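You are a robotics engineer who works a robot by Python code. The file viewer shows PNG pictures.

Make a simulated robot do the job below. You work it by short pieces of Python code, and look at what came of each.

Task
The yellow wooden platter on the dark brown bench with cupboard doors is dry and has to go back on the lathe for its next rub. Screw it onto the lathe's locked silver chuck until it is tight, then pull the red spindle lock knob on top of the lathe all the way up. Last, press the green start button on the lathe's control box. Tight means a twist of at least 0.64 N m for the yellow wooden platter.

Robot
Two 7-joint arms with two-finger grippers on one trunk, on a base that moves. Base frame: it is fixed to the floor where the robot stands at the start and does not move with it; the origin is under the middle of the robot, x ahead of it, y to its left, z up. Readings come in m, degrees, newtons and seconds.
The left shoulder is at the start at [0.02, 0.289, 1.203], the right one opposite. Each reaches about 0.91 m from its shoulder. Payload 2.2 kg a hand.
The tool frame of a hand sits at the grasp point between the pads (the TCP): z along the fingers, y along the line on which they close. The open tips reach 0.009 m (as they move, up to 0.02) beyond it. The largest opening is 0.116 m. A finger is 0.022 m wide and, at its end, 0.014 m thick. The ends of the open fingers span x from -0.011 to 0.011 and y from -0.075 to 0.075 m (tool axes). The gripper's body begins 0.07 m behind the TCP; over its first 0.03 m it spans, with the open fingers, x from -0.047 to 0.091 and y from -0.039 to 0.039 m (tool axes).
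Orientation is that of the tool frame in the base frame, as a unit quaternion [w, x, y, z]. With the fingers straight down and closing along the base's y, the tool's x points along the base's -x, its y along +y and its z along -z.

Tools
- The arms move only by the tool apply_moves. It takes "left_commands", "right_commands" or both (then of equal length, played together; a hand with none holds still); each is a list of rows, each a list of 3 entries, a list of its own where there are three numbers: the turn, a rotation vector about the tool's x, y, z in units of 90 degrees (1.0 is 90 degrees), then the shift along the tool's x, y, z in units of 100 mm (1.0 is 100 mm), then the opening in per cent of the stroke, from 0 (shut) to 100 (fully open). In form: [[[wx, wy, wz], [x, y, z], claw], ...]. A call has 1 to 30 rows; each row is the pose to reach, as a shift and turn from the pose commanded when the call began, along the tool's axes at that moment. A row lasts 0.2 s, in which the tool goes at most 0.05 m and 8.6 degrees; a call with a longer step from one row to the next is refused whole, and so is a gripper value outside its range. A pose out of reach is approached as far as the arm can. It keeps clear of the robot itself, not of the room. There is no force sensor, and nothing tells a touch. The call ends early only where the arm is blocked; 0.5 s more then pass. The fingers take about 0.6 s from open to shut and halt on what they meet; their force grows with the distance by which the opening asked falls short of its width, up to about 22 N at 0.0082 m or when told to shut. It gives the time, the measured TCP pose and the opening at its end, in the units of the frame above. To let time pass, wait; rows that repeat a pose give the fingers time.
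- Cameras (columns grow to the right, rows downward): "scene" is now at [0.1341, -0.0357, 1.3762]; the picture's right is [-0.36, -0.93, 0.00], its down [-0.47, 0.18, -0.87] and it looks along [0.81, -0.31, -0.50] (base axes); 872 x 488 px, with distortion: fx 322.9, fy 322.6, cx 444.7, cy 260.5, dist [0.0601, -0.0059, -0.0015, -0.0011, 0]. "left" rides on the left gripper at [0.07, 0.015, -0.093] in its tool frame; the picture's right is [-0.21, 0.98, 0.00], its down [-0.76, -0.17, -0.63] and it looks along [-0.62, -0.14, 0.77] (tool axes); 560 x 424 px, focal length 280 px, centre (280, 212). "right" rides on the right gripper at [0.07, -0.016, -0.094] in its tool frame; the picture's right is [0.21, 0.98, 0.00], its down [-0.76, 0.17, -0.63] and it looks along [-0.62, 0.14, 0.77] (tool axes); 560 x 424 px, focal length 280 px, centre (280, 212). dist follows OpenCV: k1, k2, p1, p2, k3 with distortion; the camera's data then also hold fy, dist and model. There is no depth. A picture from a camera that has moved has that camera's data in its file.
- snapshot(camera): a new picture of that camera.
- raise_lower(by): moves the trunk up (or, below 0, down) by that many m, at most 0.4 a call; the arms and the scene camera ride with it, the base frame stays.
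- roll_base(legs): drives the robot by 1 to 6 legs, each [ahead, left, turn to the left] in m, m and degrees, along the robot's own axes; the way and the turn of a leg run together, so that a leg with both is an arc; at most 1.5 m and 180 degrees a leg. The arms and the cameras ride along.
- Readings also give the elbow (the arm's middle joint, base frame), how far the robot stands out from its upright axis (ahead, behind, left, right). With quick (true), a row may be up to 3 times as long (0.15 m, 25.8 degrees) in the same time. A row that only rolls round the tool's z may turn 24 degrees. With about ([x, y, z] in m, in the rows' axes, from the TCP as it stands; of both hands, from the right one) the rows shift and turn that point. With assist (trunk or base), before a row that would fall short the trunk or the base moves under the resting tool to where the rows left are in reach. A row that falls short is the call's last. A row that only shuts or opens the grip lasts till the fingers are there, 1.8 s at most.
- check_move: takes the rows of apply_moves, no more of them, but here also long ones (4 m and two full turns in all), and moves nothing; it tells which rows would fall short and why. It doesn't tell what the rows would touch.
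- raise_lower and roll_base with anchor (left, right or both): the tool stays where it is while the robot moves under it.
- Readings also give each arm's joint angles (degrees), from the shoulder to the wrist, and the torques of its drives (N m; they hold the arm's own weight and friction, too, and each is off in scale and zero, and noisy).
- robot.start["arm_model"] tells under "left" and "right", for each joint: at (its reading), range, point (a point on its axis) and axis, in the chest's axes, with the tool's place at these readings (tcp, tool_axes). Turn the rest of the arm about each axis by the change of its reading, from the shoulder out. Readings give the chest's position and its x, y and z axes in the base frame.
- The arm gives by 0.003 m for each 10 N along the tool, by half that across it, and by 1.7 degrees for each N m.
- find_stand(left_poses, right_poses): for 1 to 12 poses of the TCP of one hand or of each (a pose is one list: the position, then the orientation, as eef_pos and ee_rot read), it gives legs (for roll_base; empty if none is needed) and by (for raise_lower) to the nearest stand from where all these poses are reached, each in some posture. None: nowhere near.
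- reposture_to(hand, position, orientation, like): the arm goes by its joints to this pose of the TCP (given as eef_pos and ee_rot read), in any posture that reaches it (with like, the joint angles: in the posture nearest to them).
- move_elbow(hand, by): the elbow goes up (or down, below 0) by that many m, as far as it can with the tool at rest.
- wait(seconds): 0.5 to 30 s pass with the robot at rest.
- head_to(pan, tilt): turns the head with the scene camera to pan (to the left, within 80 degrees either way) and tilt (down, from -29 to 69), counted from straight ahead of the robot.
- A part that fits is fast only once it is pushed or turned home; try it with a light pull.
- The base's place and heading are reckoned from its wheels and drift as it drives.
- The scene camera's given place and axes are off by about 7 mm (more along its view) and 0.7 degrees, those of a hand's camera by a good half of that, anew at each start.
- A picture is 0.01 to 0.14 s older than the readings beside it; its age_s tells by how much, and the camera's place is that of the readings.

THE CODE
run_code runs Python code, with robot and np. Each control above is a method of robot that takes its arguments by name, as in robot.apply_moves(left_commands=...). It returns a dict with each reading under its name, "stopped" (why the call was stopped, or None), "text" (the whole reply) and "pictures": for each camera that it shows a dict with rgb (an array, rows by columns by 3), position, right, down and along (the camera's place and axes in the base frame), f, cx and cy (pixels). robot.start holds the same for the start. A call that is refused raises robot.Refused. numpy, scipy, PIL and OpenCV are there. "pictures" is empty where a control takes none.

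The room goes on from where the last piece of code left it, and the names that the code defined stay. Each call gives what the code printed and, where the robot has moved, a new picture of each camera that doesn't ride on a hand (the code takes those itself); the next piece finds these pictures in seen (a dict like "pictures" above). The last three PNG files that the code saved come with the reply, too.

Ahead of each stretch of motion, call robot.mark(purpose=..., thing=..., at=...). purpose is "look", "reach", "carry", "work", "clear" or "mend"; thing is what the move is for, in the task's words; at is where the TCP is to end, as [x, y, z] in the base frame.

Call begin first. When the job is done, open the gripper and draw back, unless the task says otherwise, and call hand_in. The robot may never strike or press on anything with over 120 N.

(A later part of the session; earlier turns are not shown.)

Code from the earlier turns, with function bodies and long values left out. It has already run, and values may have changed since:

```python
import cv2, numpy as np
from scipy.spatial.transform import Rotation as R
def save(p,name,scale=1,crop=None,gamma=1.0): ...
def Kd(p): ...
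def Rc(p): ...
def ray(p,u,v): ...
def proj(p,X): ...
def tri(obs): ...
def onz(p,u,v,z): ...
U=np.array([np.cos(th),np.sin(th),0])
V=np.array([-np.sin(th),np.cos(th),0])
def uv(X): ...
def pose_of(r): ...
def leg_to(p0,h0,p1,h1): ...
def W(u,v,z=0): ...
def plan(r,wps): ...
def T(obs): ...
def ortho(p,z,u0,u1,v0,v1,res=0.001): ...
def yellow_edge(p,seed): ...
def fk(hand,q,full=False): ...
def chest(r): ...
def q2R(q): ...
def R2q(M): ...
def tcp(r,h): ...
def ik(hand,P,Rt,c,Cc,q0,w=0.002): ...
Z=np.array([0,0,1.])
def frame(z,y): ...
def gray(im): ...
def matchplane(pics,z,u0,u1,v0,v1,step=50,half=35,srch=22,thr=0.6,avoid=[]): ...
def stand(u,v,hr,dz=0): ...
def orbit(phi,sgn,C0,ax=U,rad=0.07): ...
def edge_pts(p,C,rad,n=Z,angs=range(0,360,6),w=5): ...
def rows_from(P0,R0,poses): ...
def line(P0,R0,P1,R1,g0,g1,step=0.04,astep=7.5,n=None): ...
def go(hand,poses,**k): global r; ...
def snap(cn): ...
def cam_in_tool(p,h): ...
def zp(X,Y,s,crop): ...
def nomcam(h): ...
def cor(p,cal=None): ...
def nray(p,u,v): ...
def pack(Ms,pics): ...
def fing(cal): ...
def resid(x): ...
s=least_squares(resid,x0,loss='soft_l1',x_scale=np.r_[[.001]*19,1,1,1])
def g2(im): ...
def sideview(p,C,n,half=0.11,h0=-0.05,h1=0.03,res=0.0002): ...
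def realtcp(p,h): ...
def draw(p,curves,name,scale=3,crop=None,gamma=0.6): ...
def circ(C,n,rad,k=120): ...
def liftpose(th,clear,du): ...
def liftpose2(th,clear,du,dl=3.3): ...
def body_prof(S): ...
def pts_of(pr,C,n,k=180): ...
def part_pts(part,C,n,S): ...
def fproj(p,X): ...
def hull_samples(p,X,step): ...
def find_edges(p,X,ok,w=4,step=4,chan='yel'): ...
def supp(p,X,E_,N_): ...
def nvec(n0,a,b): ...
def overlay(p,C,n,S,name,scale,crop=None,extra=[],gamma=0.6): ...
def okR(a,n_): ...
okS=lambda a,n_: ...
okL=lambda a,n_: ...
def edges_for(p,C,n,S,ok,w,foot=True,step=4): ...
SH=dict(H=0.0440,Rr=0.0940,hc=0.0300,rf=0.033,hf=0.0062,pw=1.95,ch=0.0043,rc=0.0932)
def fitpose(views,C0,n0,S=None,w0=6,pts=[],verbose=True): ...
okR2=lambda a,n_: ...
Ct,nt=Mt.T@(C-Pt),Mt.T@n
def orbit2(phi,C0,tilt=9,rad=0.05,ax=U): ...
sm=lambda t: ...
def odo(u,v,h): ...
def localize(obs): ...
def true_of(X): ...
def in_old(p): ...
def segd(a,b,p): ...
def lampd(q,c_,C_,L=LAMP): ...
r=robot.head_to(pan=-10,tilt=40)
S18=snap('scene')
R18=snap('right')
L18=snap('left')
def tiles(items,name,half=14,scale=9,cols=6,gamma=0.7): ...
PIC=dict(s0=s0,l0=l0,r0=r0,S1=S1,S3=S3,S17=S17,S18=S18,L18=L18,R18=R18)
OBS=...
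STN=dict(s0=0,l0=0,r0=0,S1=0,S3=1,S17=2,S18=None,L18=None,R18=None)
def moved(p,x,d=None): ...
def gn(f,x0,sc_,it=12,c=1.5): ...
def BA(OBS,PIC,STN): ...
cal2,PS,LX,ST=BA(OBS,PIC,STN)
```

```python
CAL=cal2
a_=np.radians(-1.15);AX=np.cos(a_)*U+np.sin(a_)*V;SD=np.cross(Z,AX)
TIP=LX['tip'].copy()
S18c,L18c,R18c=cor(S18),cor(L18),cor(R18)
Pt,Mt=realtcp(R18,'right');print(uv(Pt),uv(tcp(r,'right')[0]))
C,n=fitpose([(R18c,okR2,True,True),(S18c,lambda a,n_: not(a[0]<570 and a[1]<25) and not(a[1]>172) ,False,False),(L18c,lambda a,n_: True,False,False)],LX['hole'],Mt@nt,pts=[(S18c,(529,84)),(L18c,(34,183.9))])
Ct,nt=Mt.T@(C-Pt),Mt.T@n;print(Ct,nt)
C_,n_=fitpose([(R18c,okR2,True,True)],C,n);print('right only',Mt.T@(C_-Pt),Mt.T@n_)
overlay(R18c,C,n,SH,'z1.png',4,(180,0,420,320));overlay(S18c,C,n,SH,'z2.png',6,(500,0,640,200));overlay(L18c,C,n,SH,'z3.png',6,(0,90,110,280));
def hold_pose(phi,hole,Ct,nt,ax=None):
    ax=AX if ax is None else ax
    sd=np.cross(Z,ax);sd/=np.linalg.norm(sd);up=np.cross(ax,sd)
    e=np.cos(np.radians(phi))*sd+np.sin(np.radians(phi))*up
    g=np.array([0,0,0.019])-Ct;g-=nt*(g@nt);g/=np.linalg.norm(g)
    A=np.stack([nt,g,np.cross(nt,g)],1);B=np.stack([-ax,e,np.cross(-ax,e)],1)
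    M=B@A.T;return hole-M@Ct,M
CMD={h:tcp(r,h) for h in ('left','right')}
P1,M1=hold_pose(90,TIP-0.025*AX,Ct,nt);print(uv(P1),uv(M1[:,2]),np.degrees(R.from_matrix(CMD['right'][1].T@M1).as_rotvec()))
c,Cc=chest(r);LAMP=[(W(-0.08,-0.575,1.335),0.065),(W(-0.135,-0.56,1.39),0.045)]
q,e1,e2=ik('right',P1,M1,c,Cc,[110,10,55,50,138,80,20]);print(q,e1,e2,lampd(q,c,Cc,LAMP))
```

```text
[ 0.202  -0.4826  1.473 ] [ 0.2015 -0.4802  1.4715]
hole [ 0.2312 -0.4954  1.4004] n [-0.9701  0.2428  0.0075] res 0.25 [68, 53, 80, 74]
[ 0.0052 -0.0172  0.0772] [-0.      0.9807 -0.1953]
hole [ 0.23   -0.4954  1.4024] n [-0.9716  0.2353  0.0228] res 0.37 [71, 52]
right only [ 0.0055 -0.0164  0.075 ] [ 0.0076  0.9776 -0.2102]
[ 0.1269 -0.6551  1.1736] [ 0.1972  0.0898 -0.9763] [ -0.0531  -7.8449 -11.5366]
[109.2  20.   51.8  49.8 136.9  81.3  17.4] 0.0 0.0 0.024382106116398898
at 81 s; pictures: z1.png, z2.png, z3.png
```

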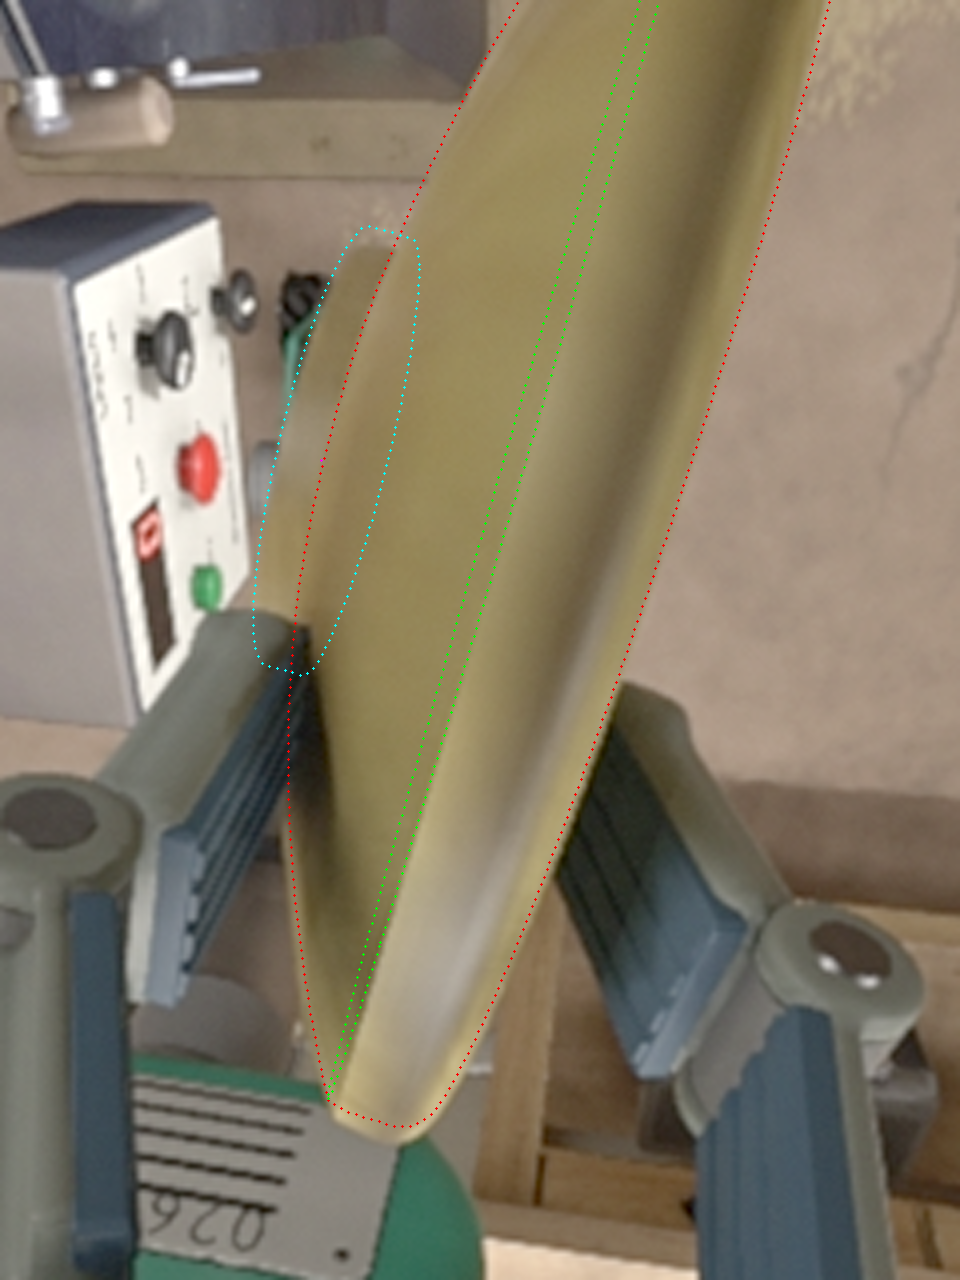

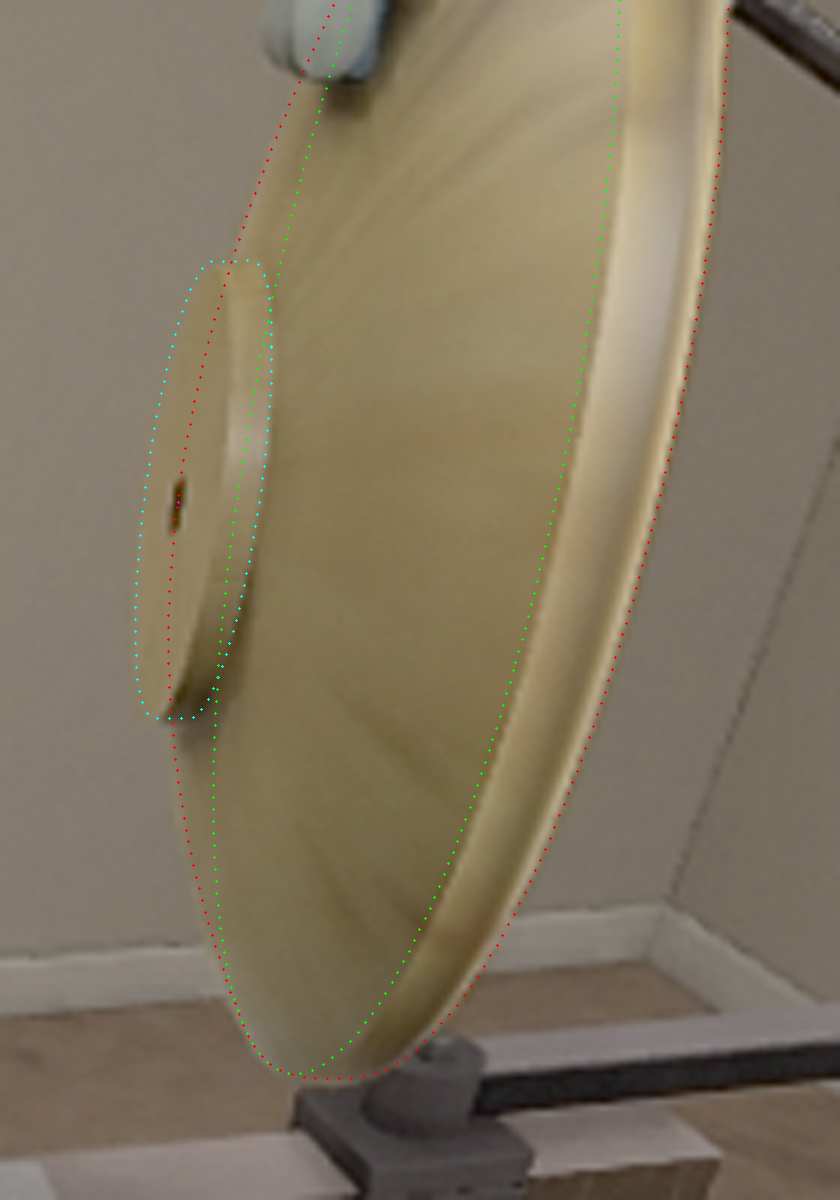

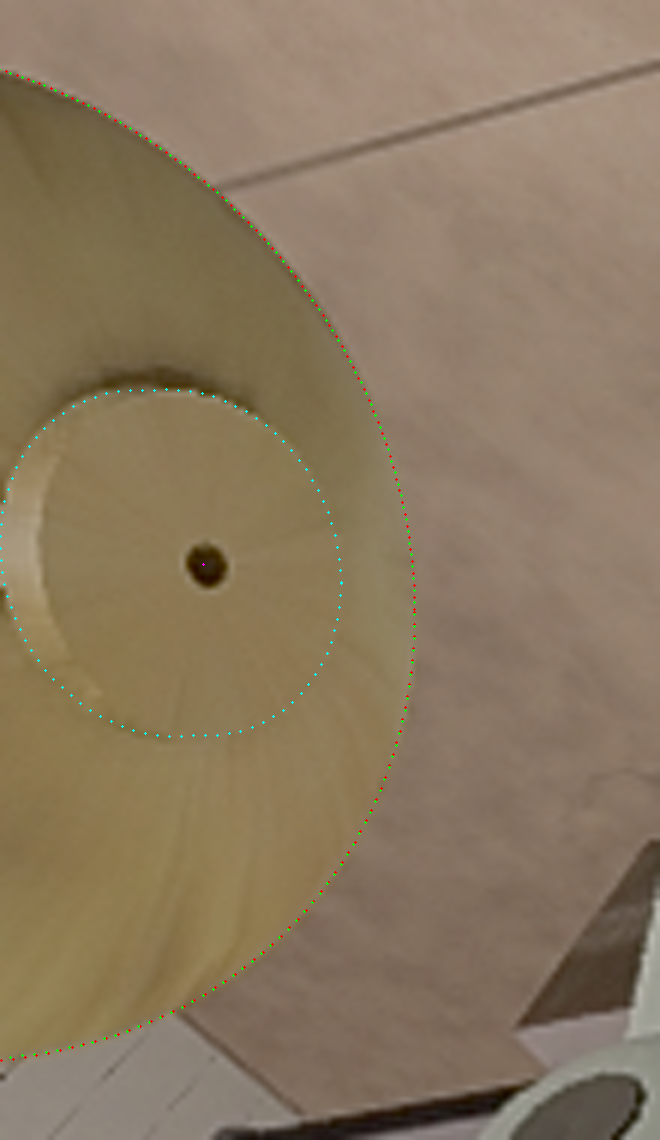

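```python
P0,R0=CMD['right']
Pa,Ma=hold_pose(90,TIP-0.032*AX+0.07*Z,Ct,nt)
def smooth(P0,R0,P1,R1,g0,g1,n):
    rv=R.from_matrix(R0.T@R1).as_rotvec();out=[]
    for i in range(1,n+1):
        t=i/n;t=0.5*t+0.5*sm(t);out.append((P0+(P1-P0)*t,R0@R.from_rotvec(rv*t).as_matrix(),g0+(g1-g0)*t))
    return out
ps=smooth(P0,R0,Pa,Ma,0,0,11)
Pb,Mb=hold_pose(90,TIP-0.020*AX,Ct,nt)
print(robot.check_move(right_commands=rows_from(P0,R0,ps+smooth(Pa,Ma,Pb,Mb,0,0,4)))['text'])
robot.mark(purpose="carry",thing="yellow wooden platter",at=list(Pb))
go('right',ps);c,Cc=chest(r);print('lamp',lampd(r['right_joint angles'],c,Cc,LAMP))
S19=snap('scene');R19=snap('right');L19=snap('left')
save(S19,'s.png',2,gamma=0.7);save(L19,'l.png',2,gamma=0.7);save(R19,'r.png',2,gamma=0.7)
```

```text
every row is in reach
t 84.0 stopped None tcp [ 0.1217 -0.658   1.2426] err mm [ 1.8 -3.1 -1. ] rot err [0.05 0.1  0.01] gap 0.0301 q [114.0, 19.9, 54.3, 47.3, 136.8, 88.5, 17.8] elbow [ 0.0117 -0.3399  1.4501]
["right joints allow a turn about the tool's z of: [160.0, -190.0]"]
lamp 0.05522091184440874
at 84 s; pictures: scene, s.png, l.png, r.png
```

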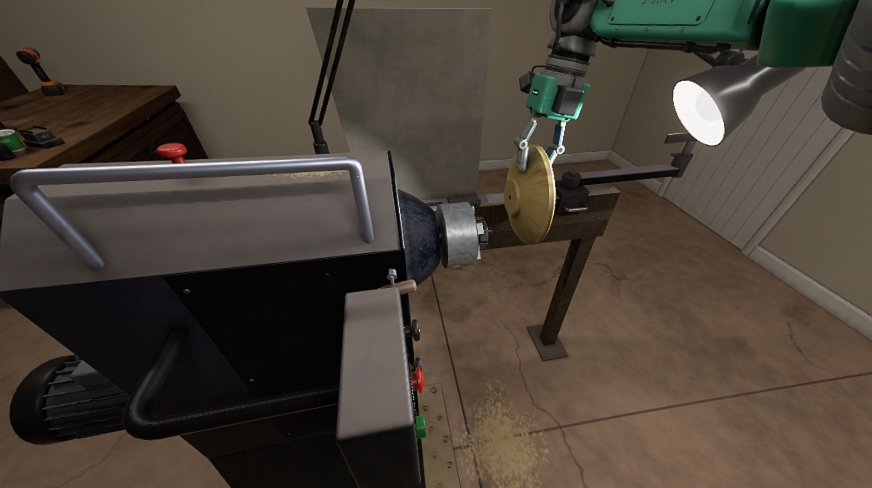

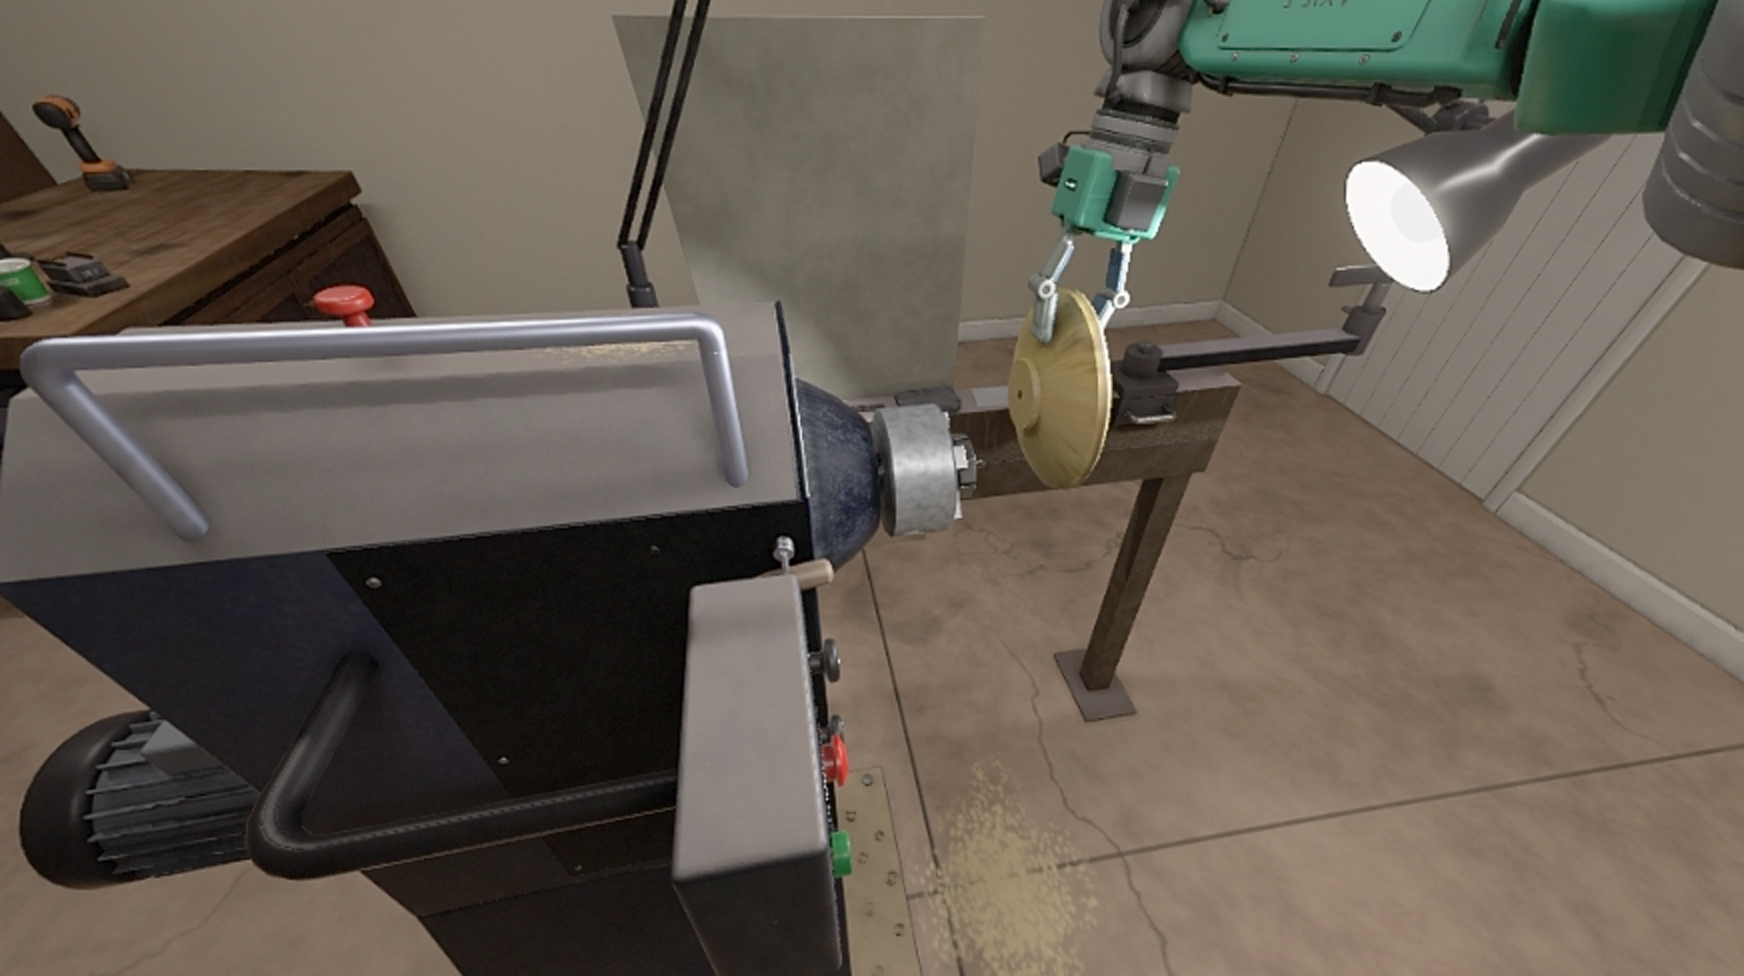

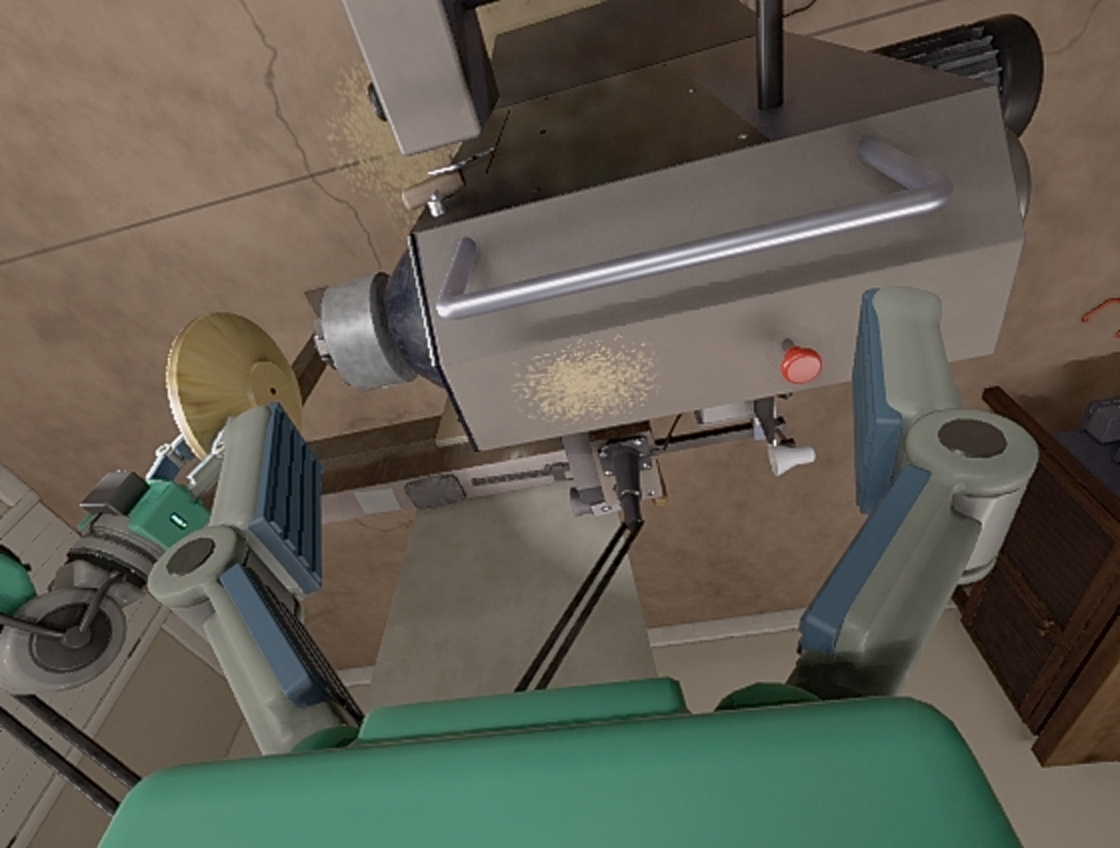

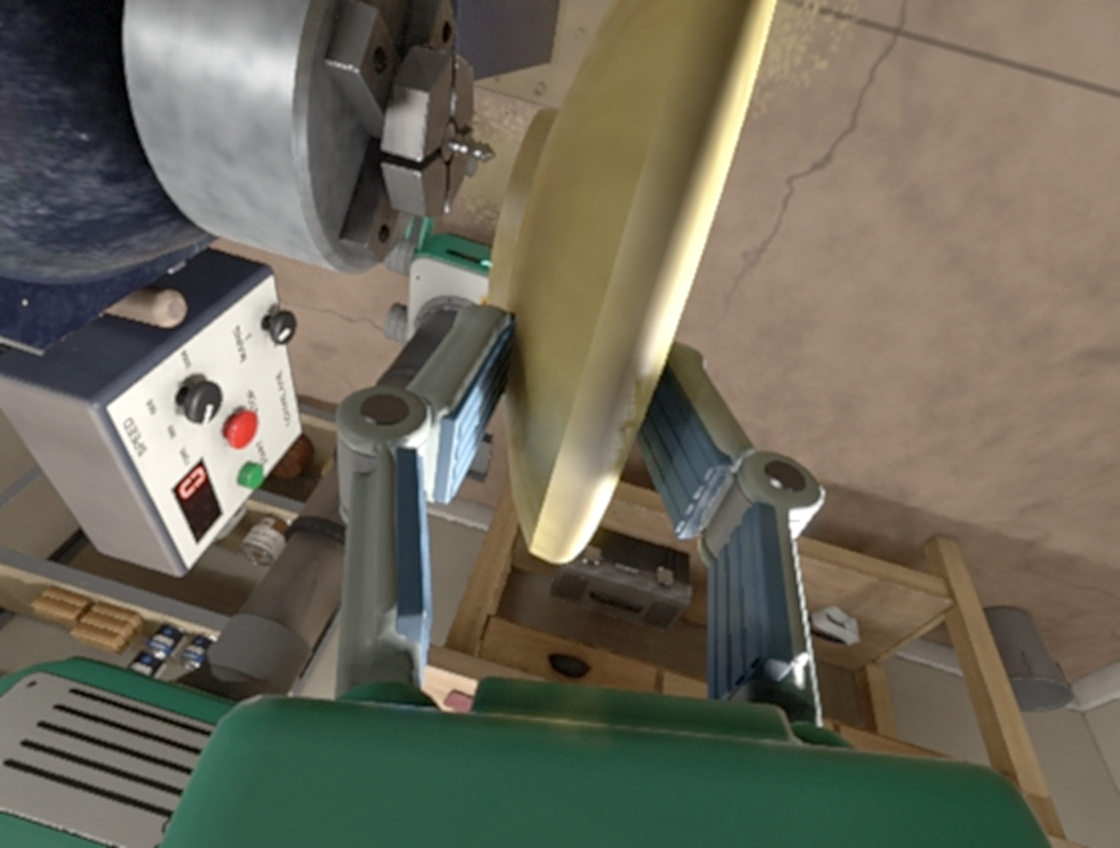

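```python
def dark_blob(p,q,w=4):
    u,v=int(round(q[0])),int(round(q[1]));g=p['rgb'][v-w:v+w+1,u-w:u+w+1].astype(float).mean(2)
    d=np.clip(np.median(g)-g-0.25*(np.median(g)-g.min()),0,None);yy,xx=np.mgrid[v-w:v+w+1,u-w:u+w+1]
    return (float((d*xx).sum()/d.sum()),float((d*yy).sum()/d.sum()))
S19c,L19c,R19c=cor(S19),cor(L19),cor(R19)
hs=dark_blob(S19,(509.5,197));hl=dark_blob(L19,(136,195));print(hs,hl,T([(S19c,*hs),(L19c,*hl)]))
print('tip proj',[proj(p,TIP)[0] for p in (S19c,R19c)])
tiles([('hs',S19,hs),('hl',L19,hl),('tipS',S19,proj(S19c,TIP)[0]),('tipR',R19,proj(R19c,TIP)[0])],'z1.png',half=14,scale=14,cols=4)
save(R19,'z2.png',10,crop=(180,20,310,130),gamma=0.8)
```

```text
(509.4735099337749, 196.79966887417217) (136.09260588657574, 195.0240488155061) (array([ 0.1552, -0.661 ,  1.1706]), [0.0, 0.0])
tip proj [array([492.28  , 230.3144]), array([247.7152,  72.941 ])]
at 84 s; pictures: z1.png, z2.png
```

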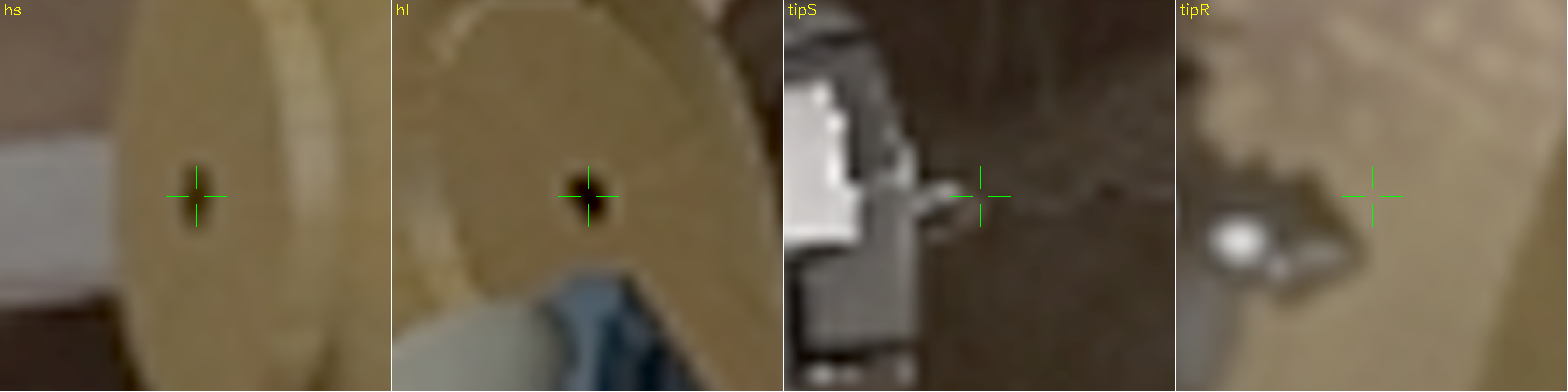

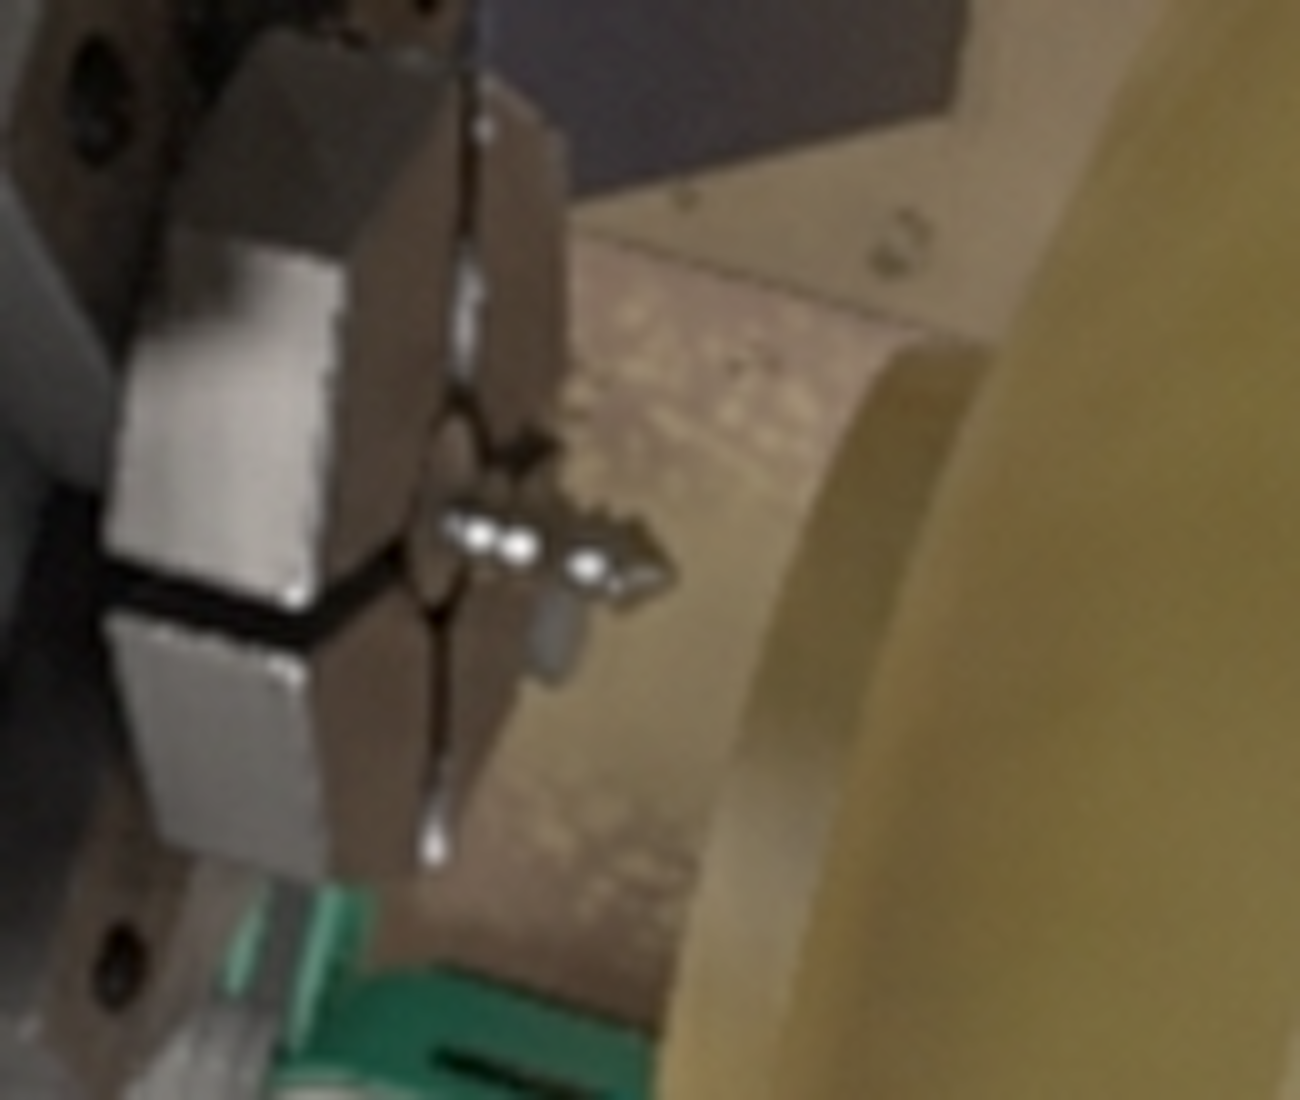

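```python
hole=tri([(S19c,*hs),(L19c,*hl)])[0]
P0,R0=CMD['right'];P1=P0+(TIP-0.015*AX-hole)
go('right',smooth(P0,R0,P1,R0,0,0,6));c,Cc=chest(r);print('lamp',lampd(r['right_joint angles'],c,Cc,LAMP))
S20=snap('scene');R20=snap('right');L20=snap('left')
S20c,L20c,R20c=cor(S20),cor(L20),cor(R20)
save(S20,'z1.png',12,crop=(455,180,555,290),gamma=0.8);save(R20,'z2.png',5,crop=(140,0,420,300),gamma=0.7);save(L20,'z3.png',10,crop=(90,120,200,220),gamma=0.7)
```

```text
t 85.6 stopped None tcp [ 0.137  -0.6495  1.1736] err mm [ 3.4 -1.4 -0.4] rot err [0.05 0.1  0.01] gap 0.0301 q [110.5, 21.7, 53.5, 55.4, 134.8, 79.6, 20.9] elbow [-0.0008 -0.3412  1.4297]
["right joints allow a turn about the tool's z of: [160.0, -200.0]"]
lamp 0.029659726417177033
at 86 s; pictures: scene, z1.png, z2.png, z3.png
```

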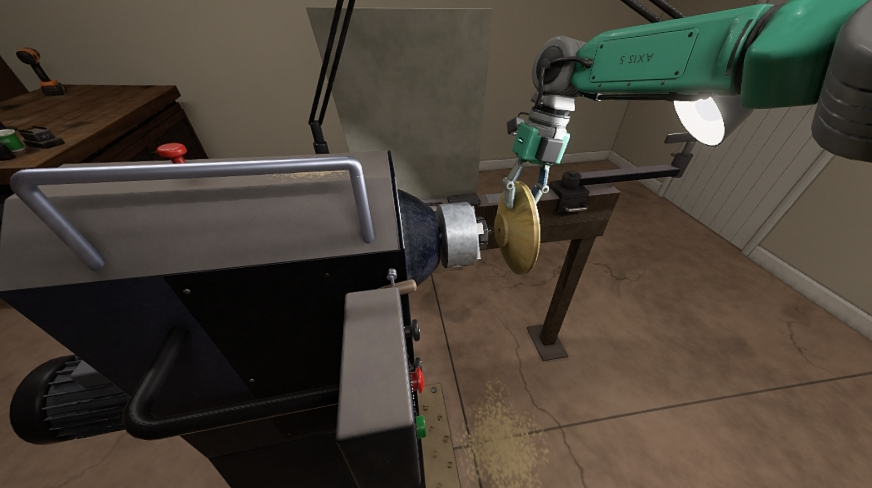

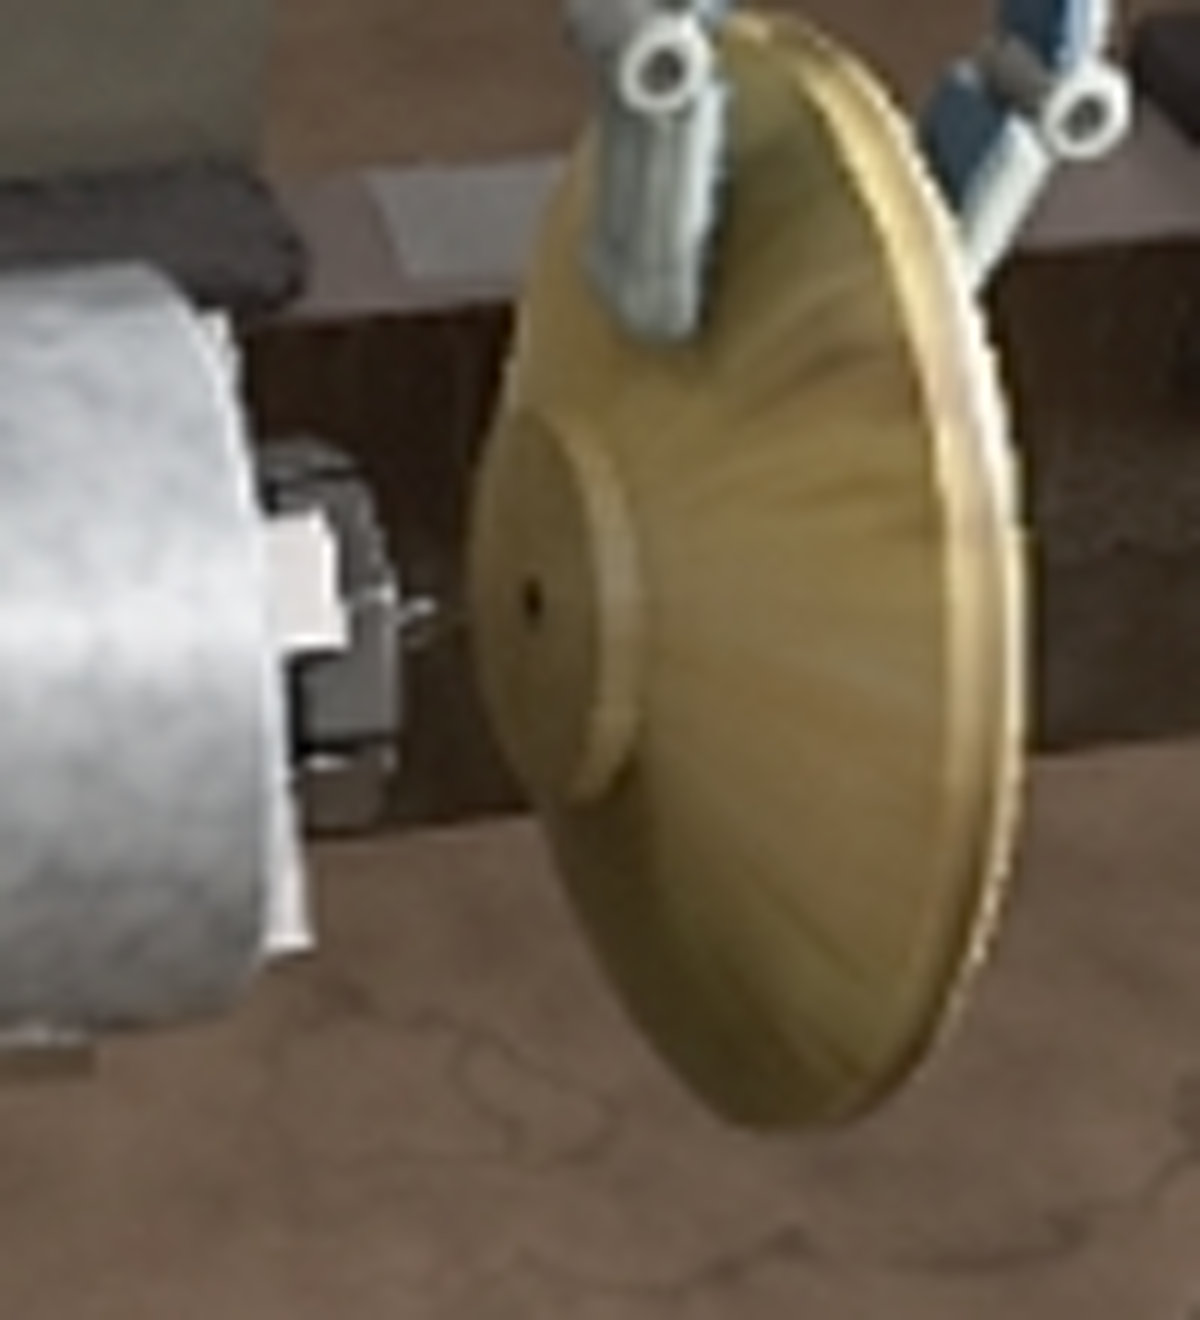

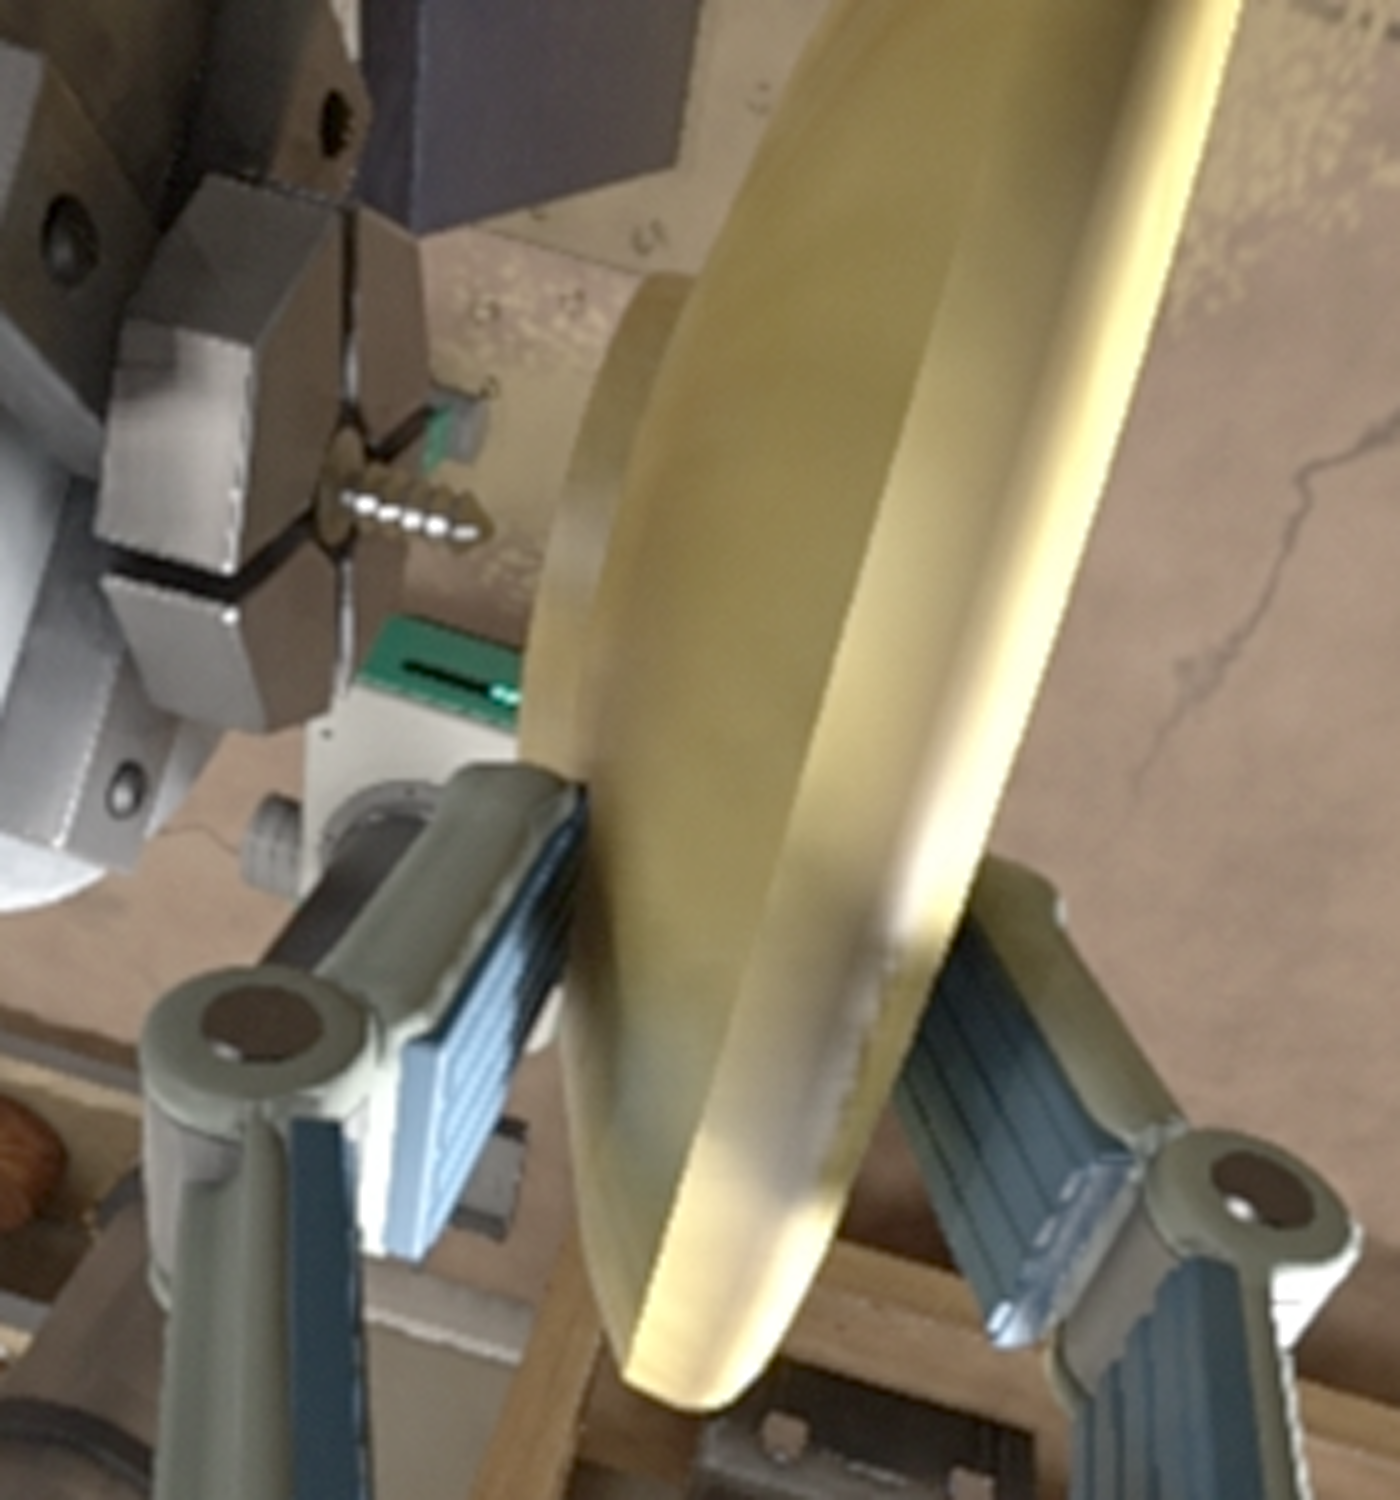

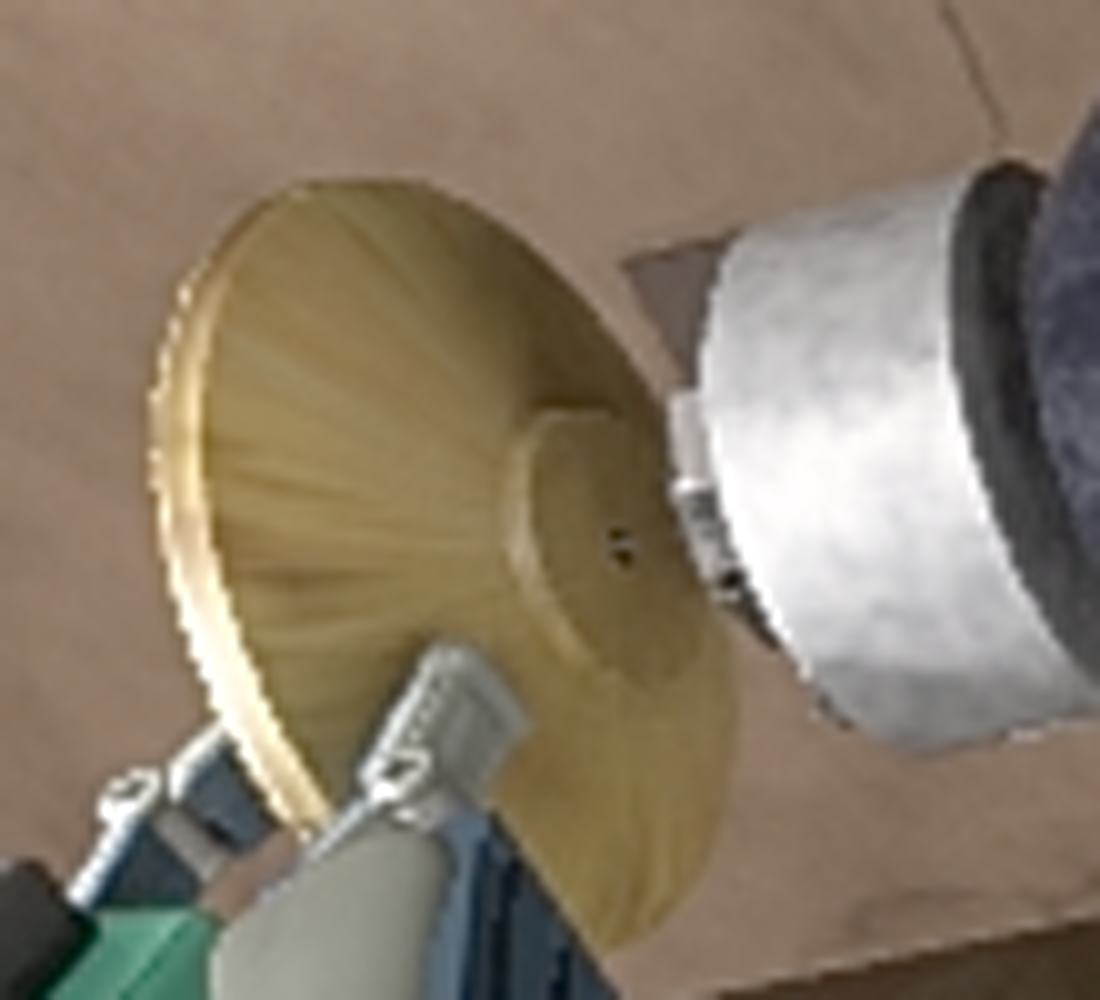

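```python
def loc(X): d=X-TIP;return np.array([d@AX,d@SD,d[2]])*1000
def ang(p,q):
    o,d=ray(p,*q);return np.arctan2(d@SD,-d[2])
cr=(140,0)
a_tip=ang(R20c,zp(497,526,5,cr));a_base=ang(R20c,zp(343,491,5,cr));a_ft=ang(R20c,zp(668,272,5,cr));a_rb=ang(R20c,zp(697,1413,5,cr))
print(np.degrees([a_tip,a_base,a_ft,a_rb]),loc(R20c['position']),np.degrees(ang(R20c,proj(R20c,TIP)[0])))
from scipy.optimize import brentq
for rf,Rr in ((0.033,0.094),(0.0325,0.094),(0.033,0.0935),(0.0335,0.0945)):
    d=brentq(lambda d:np.arcsin(rf/d)+np.arcsin(Rr/d)-(a_rb-a_ft),0.1,0.4);ac=a_ft+np.arcsin(rf/d);print(rf,Rr,d,np.degrees(ac),'offset mm',(ac-a_tip)*d*1000)
hs=dark_blob(S20,(499,229.5));hl=dark_blob(L20,(151.7,174.3));print(hs,hl,loc(tri([(S20c,*hs),(L20c,*hl)])[0]))
print('scene ang hole-tip',(ang(S20c,hs)-ang(S20c,(492.6,230.7)))*0.64*1000,np.degrees(ang(S20c,hs)))
Pt,Mt=realtcp(R20,'right')
C,n=fitpose([(R20c,okR2,True,True),(S20c,lambda a,n_: a[1]>206,False,False),(L20c,lambda a,n_: a[1]<195 and a[0]<150,False,False)],tri([(S20c,*hs),(L20c,*hl)])[0],Mt@nt,pts=[(S20c,hs),(L20c,hl)])
print(loc(C),'tilt deg',np.degrees([n@SD,n[2]]),Mt.T@(C-Pt),Mt.T@n)
print('tip tri',loc(tri([(R20c,*zp(497,526,5,cr)),(S20c,492.6,230.7)])[0]),'base',loc(ray(R20c,*zp(343,491,5,cr))[0]+ray(R20c,*zp(343,491,5,cr))[1]*0.185))
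```

```text
[25.4477 25.8182 15.3577 57.0023] [-44.9119 -77.076  165.0514] 25.03558496723493
0.033 0.094 0.18159219041421637 25.828033675595684 offset mm 1.2053621539728008
0.0325 0.094 0.18094882795011577 25.7047040254532 offset mm 0.8115977967175044
0.033 0.0935 0.18085233465374673 25.871353326354274 offset mm 1.3371883038333534
0.0335 0.0945 0.18297605409890427 25.907180009027417 offset mm 1.4673044384034124
(498.86181818181825, 229.75636363636366) (152.38148148148147, 173.6907407407407) [-12.8431   0.8482  -0.5173]
scene ang hole-tip -0.5478780229276481 -53.29388548187158
hole [ 0.1711 -0.6521  1.1027] n [-0.9999  0.0081 -0.0083] res 0.46 [69, 52, 39, 33]
[-12.7901   2.1084   1.6009] tilt deg [-0.6835 -0.4742] [ 0.0066 -0.0172  0.0755] [ 0.0111  0.982  -0.1888]
tip tri [0.6335 1.6082 0.2962] base [18.0799 -1.3198  8.4691]
at 86 s; pictures: none, as the robot has not moved
```

```python
P0,R0=CMD['right'];P1=P0+0.016*AX-0.0005*SD-0.0006*Z
robot.mark(purpose="work",thing="yellow wooden platter",at=list(P1))
print(r['right_joint torques'])
go('right',[(P0+0.005*AX-0.0005*SD-0.0006*Z,R0,0),(P1-0.006*AX,R0,0),(P1-0.0025*AX,R0,0),(P1,R0,0)]);print(r['right_joint torques'])
S21=snap('scene');R21=snap('right');L21=snap('left')
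save(S21,'z1.png',10,crop=(455,180,555,290),gamma=0.8);save(np.hstack([R20['rgb'][:300,170:400],R21['rgb'][:300,170:400]]),'z2.png',3.8,gamma=0.7)
```

```text
[27.96, -1.45, 7.87, -4.02, 0.52, -0.22, 0.12]
t 86.8 stopped None tcp [ 0.1522 -0.6515  1.1734] err mm [ 2.7 -2.6 -0. ] rot err [-0.05  0.14 -0.09] gap 0.0301 q [110.3, 20.4, 53.9, 55.2, 135.0, 79.3, 22.1] elbow [ 0.0079 -0.3434  1.4264]
["right joints allow a turn about the tool's z of: [160.0, -200.0]"]
[28.26, -1.32, 8.02, -3.81, 0.5, -0.18, 0.13]
at 87 s; pictures: scene, z1.png, z2.png
```

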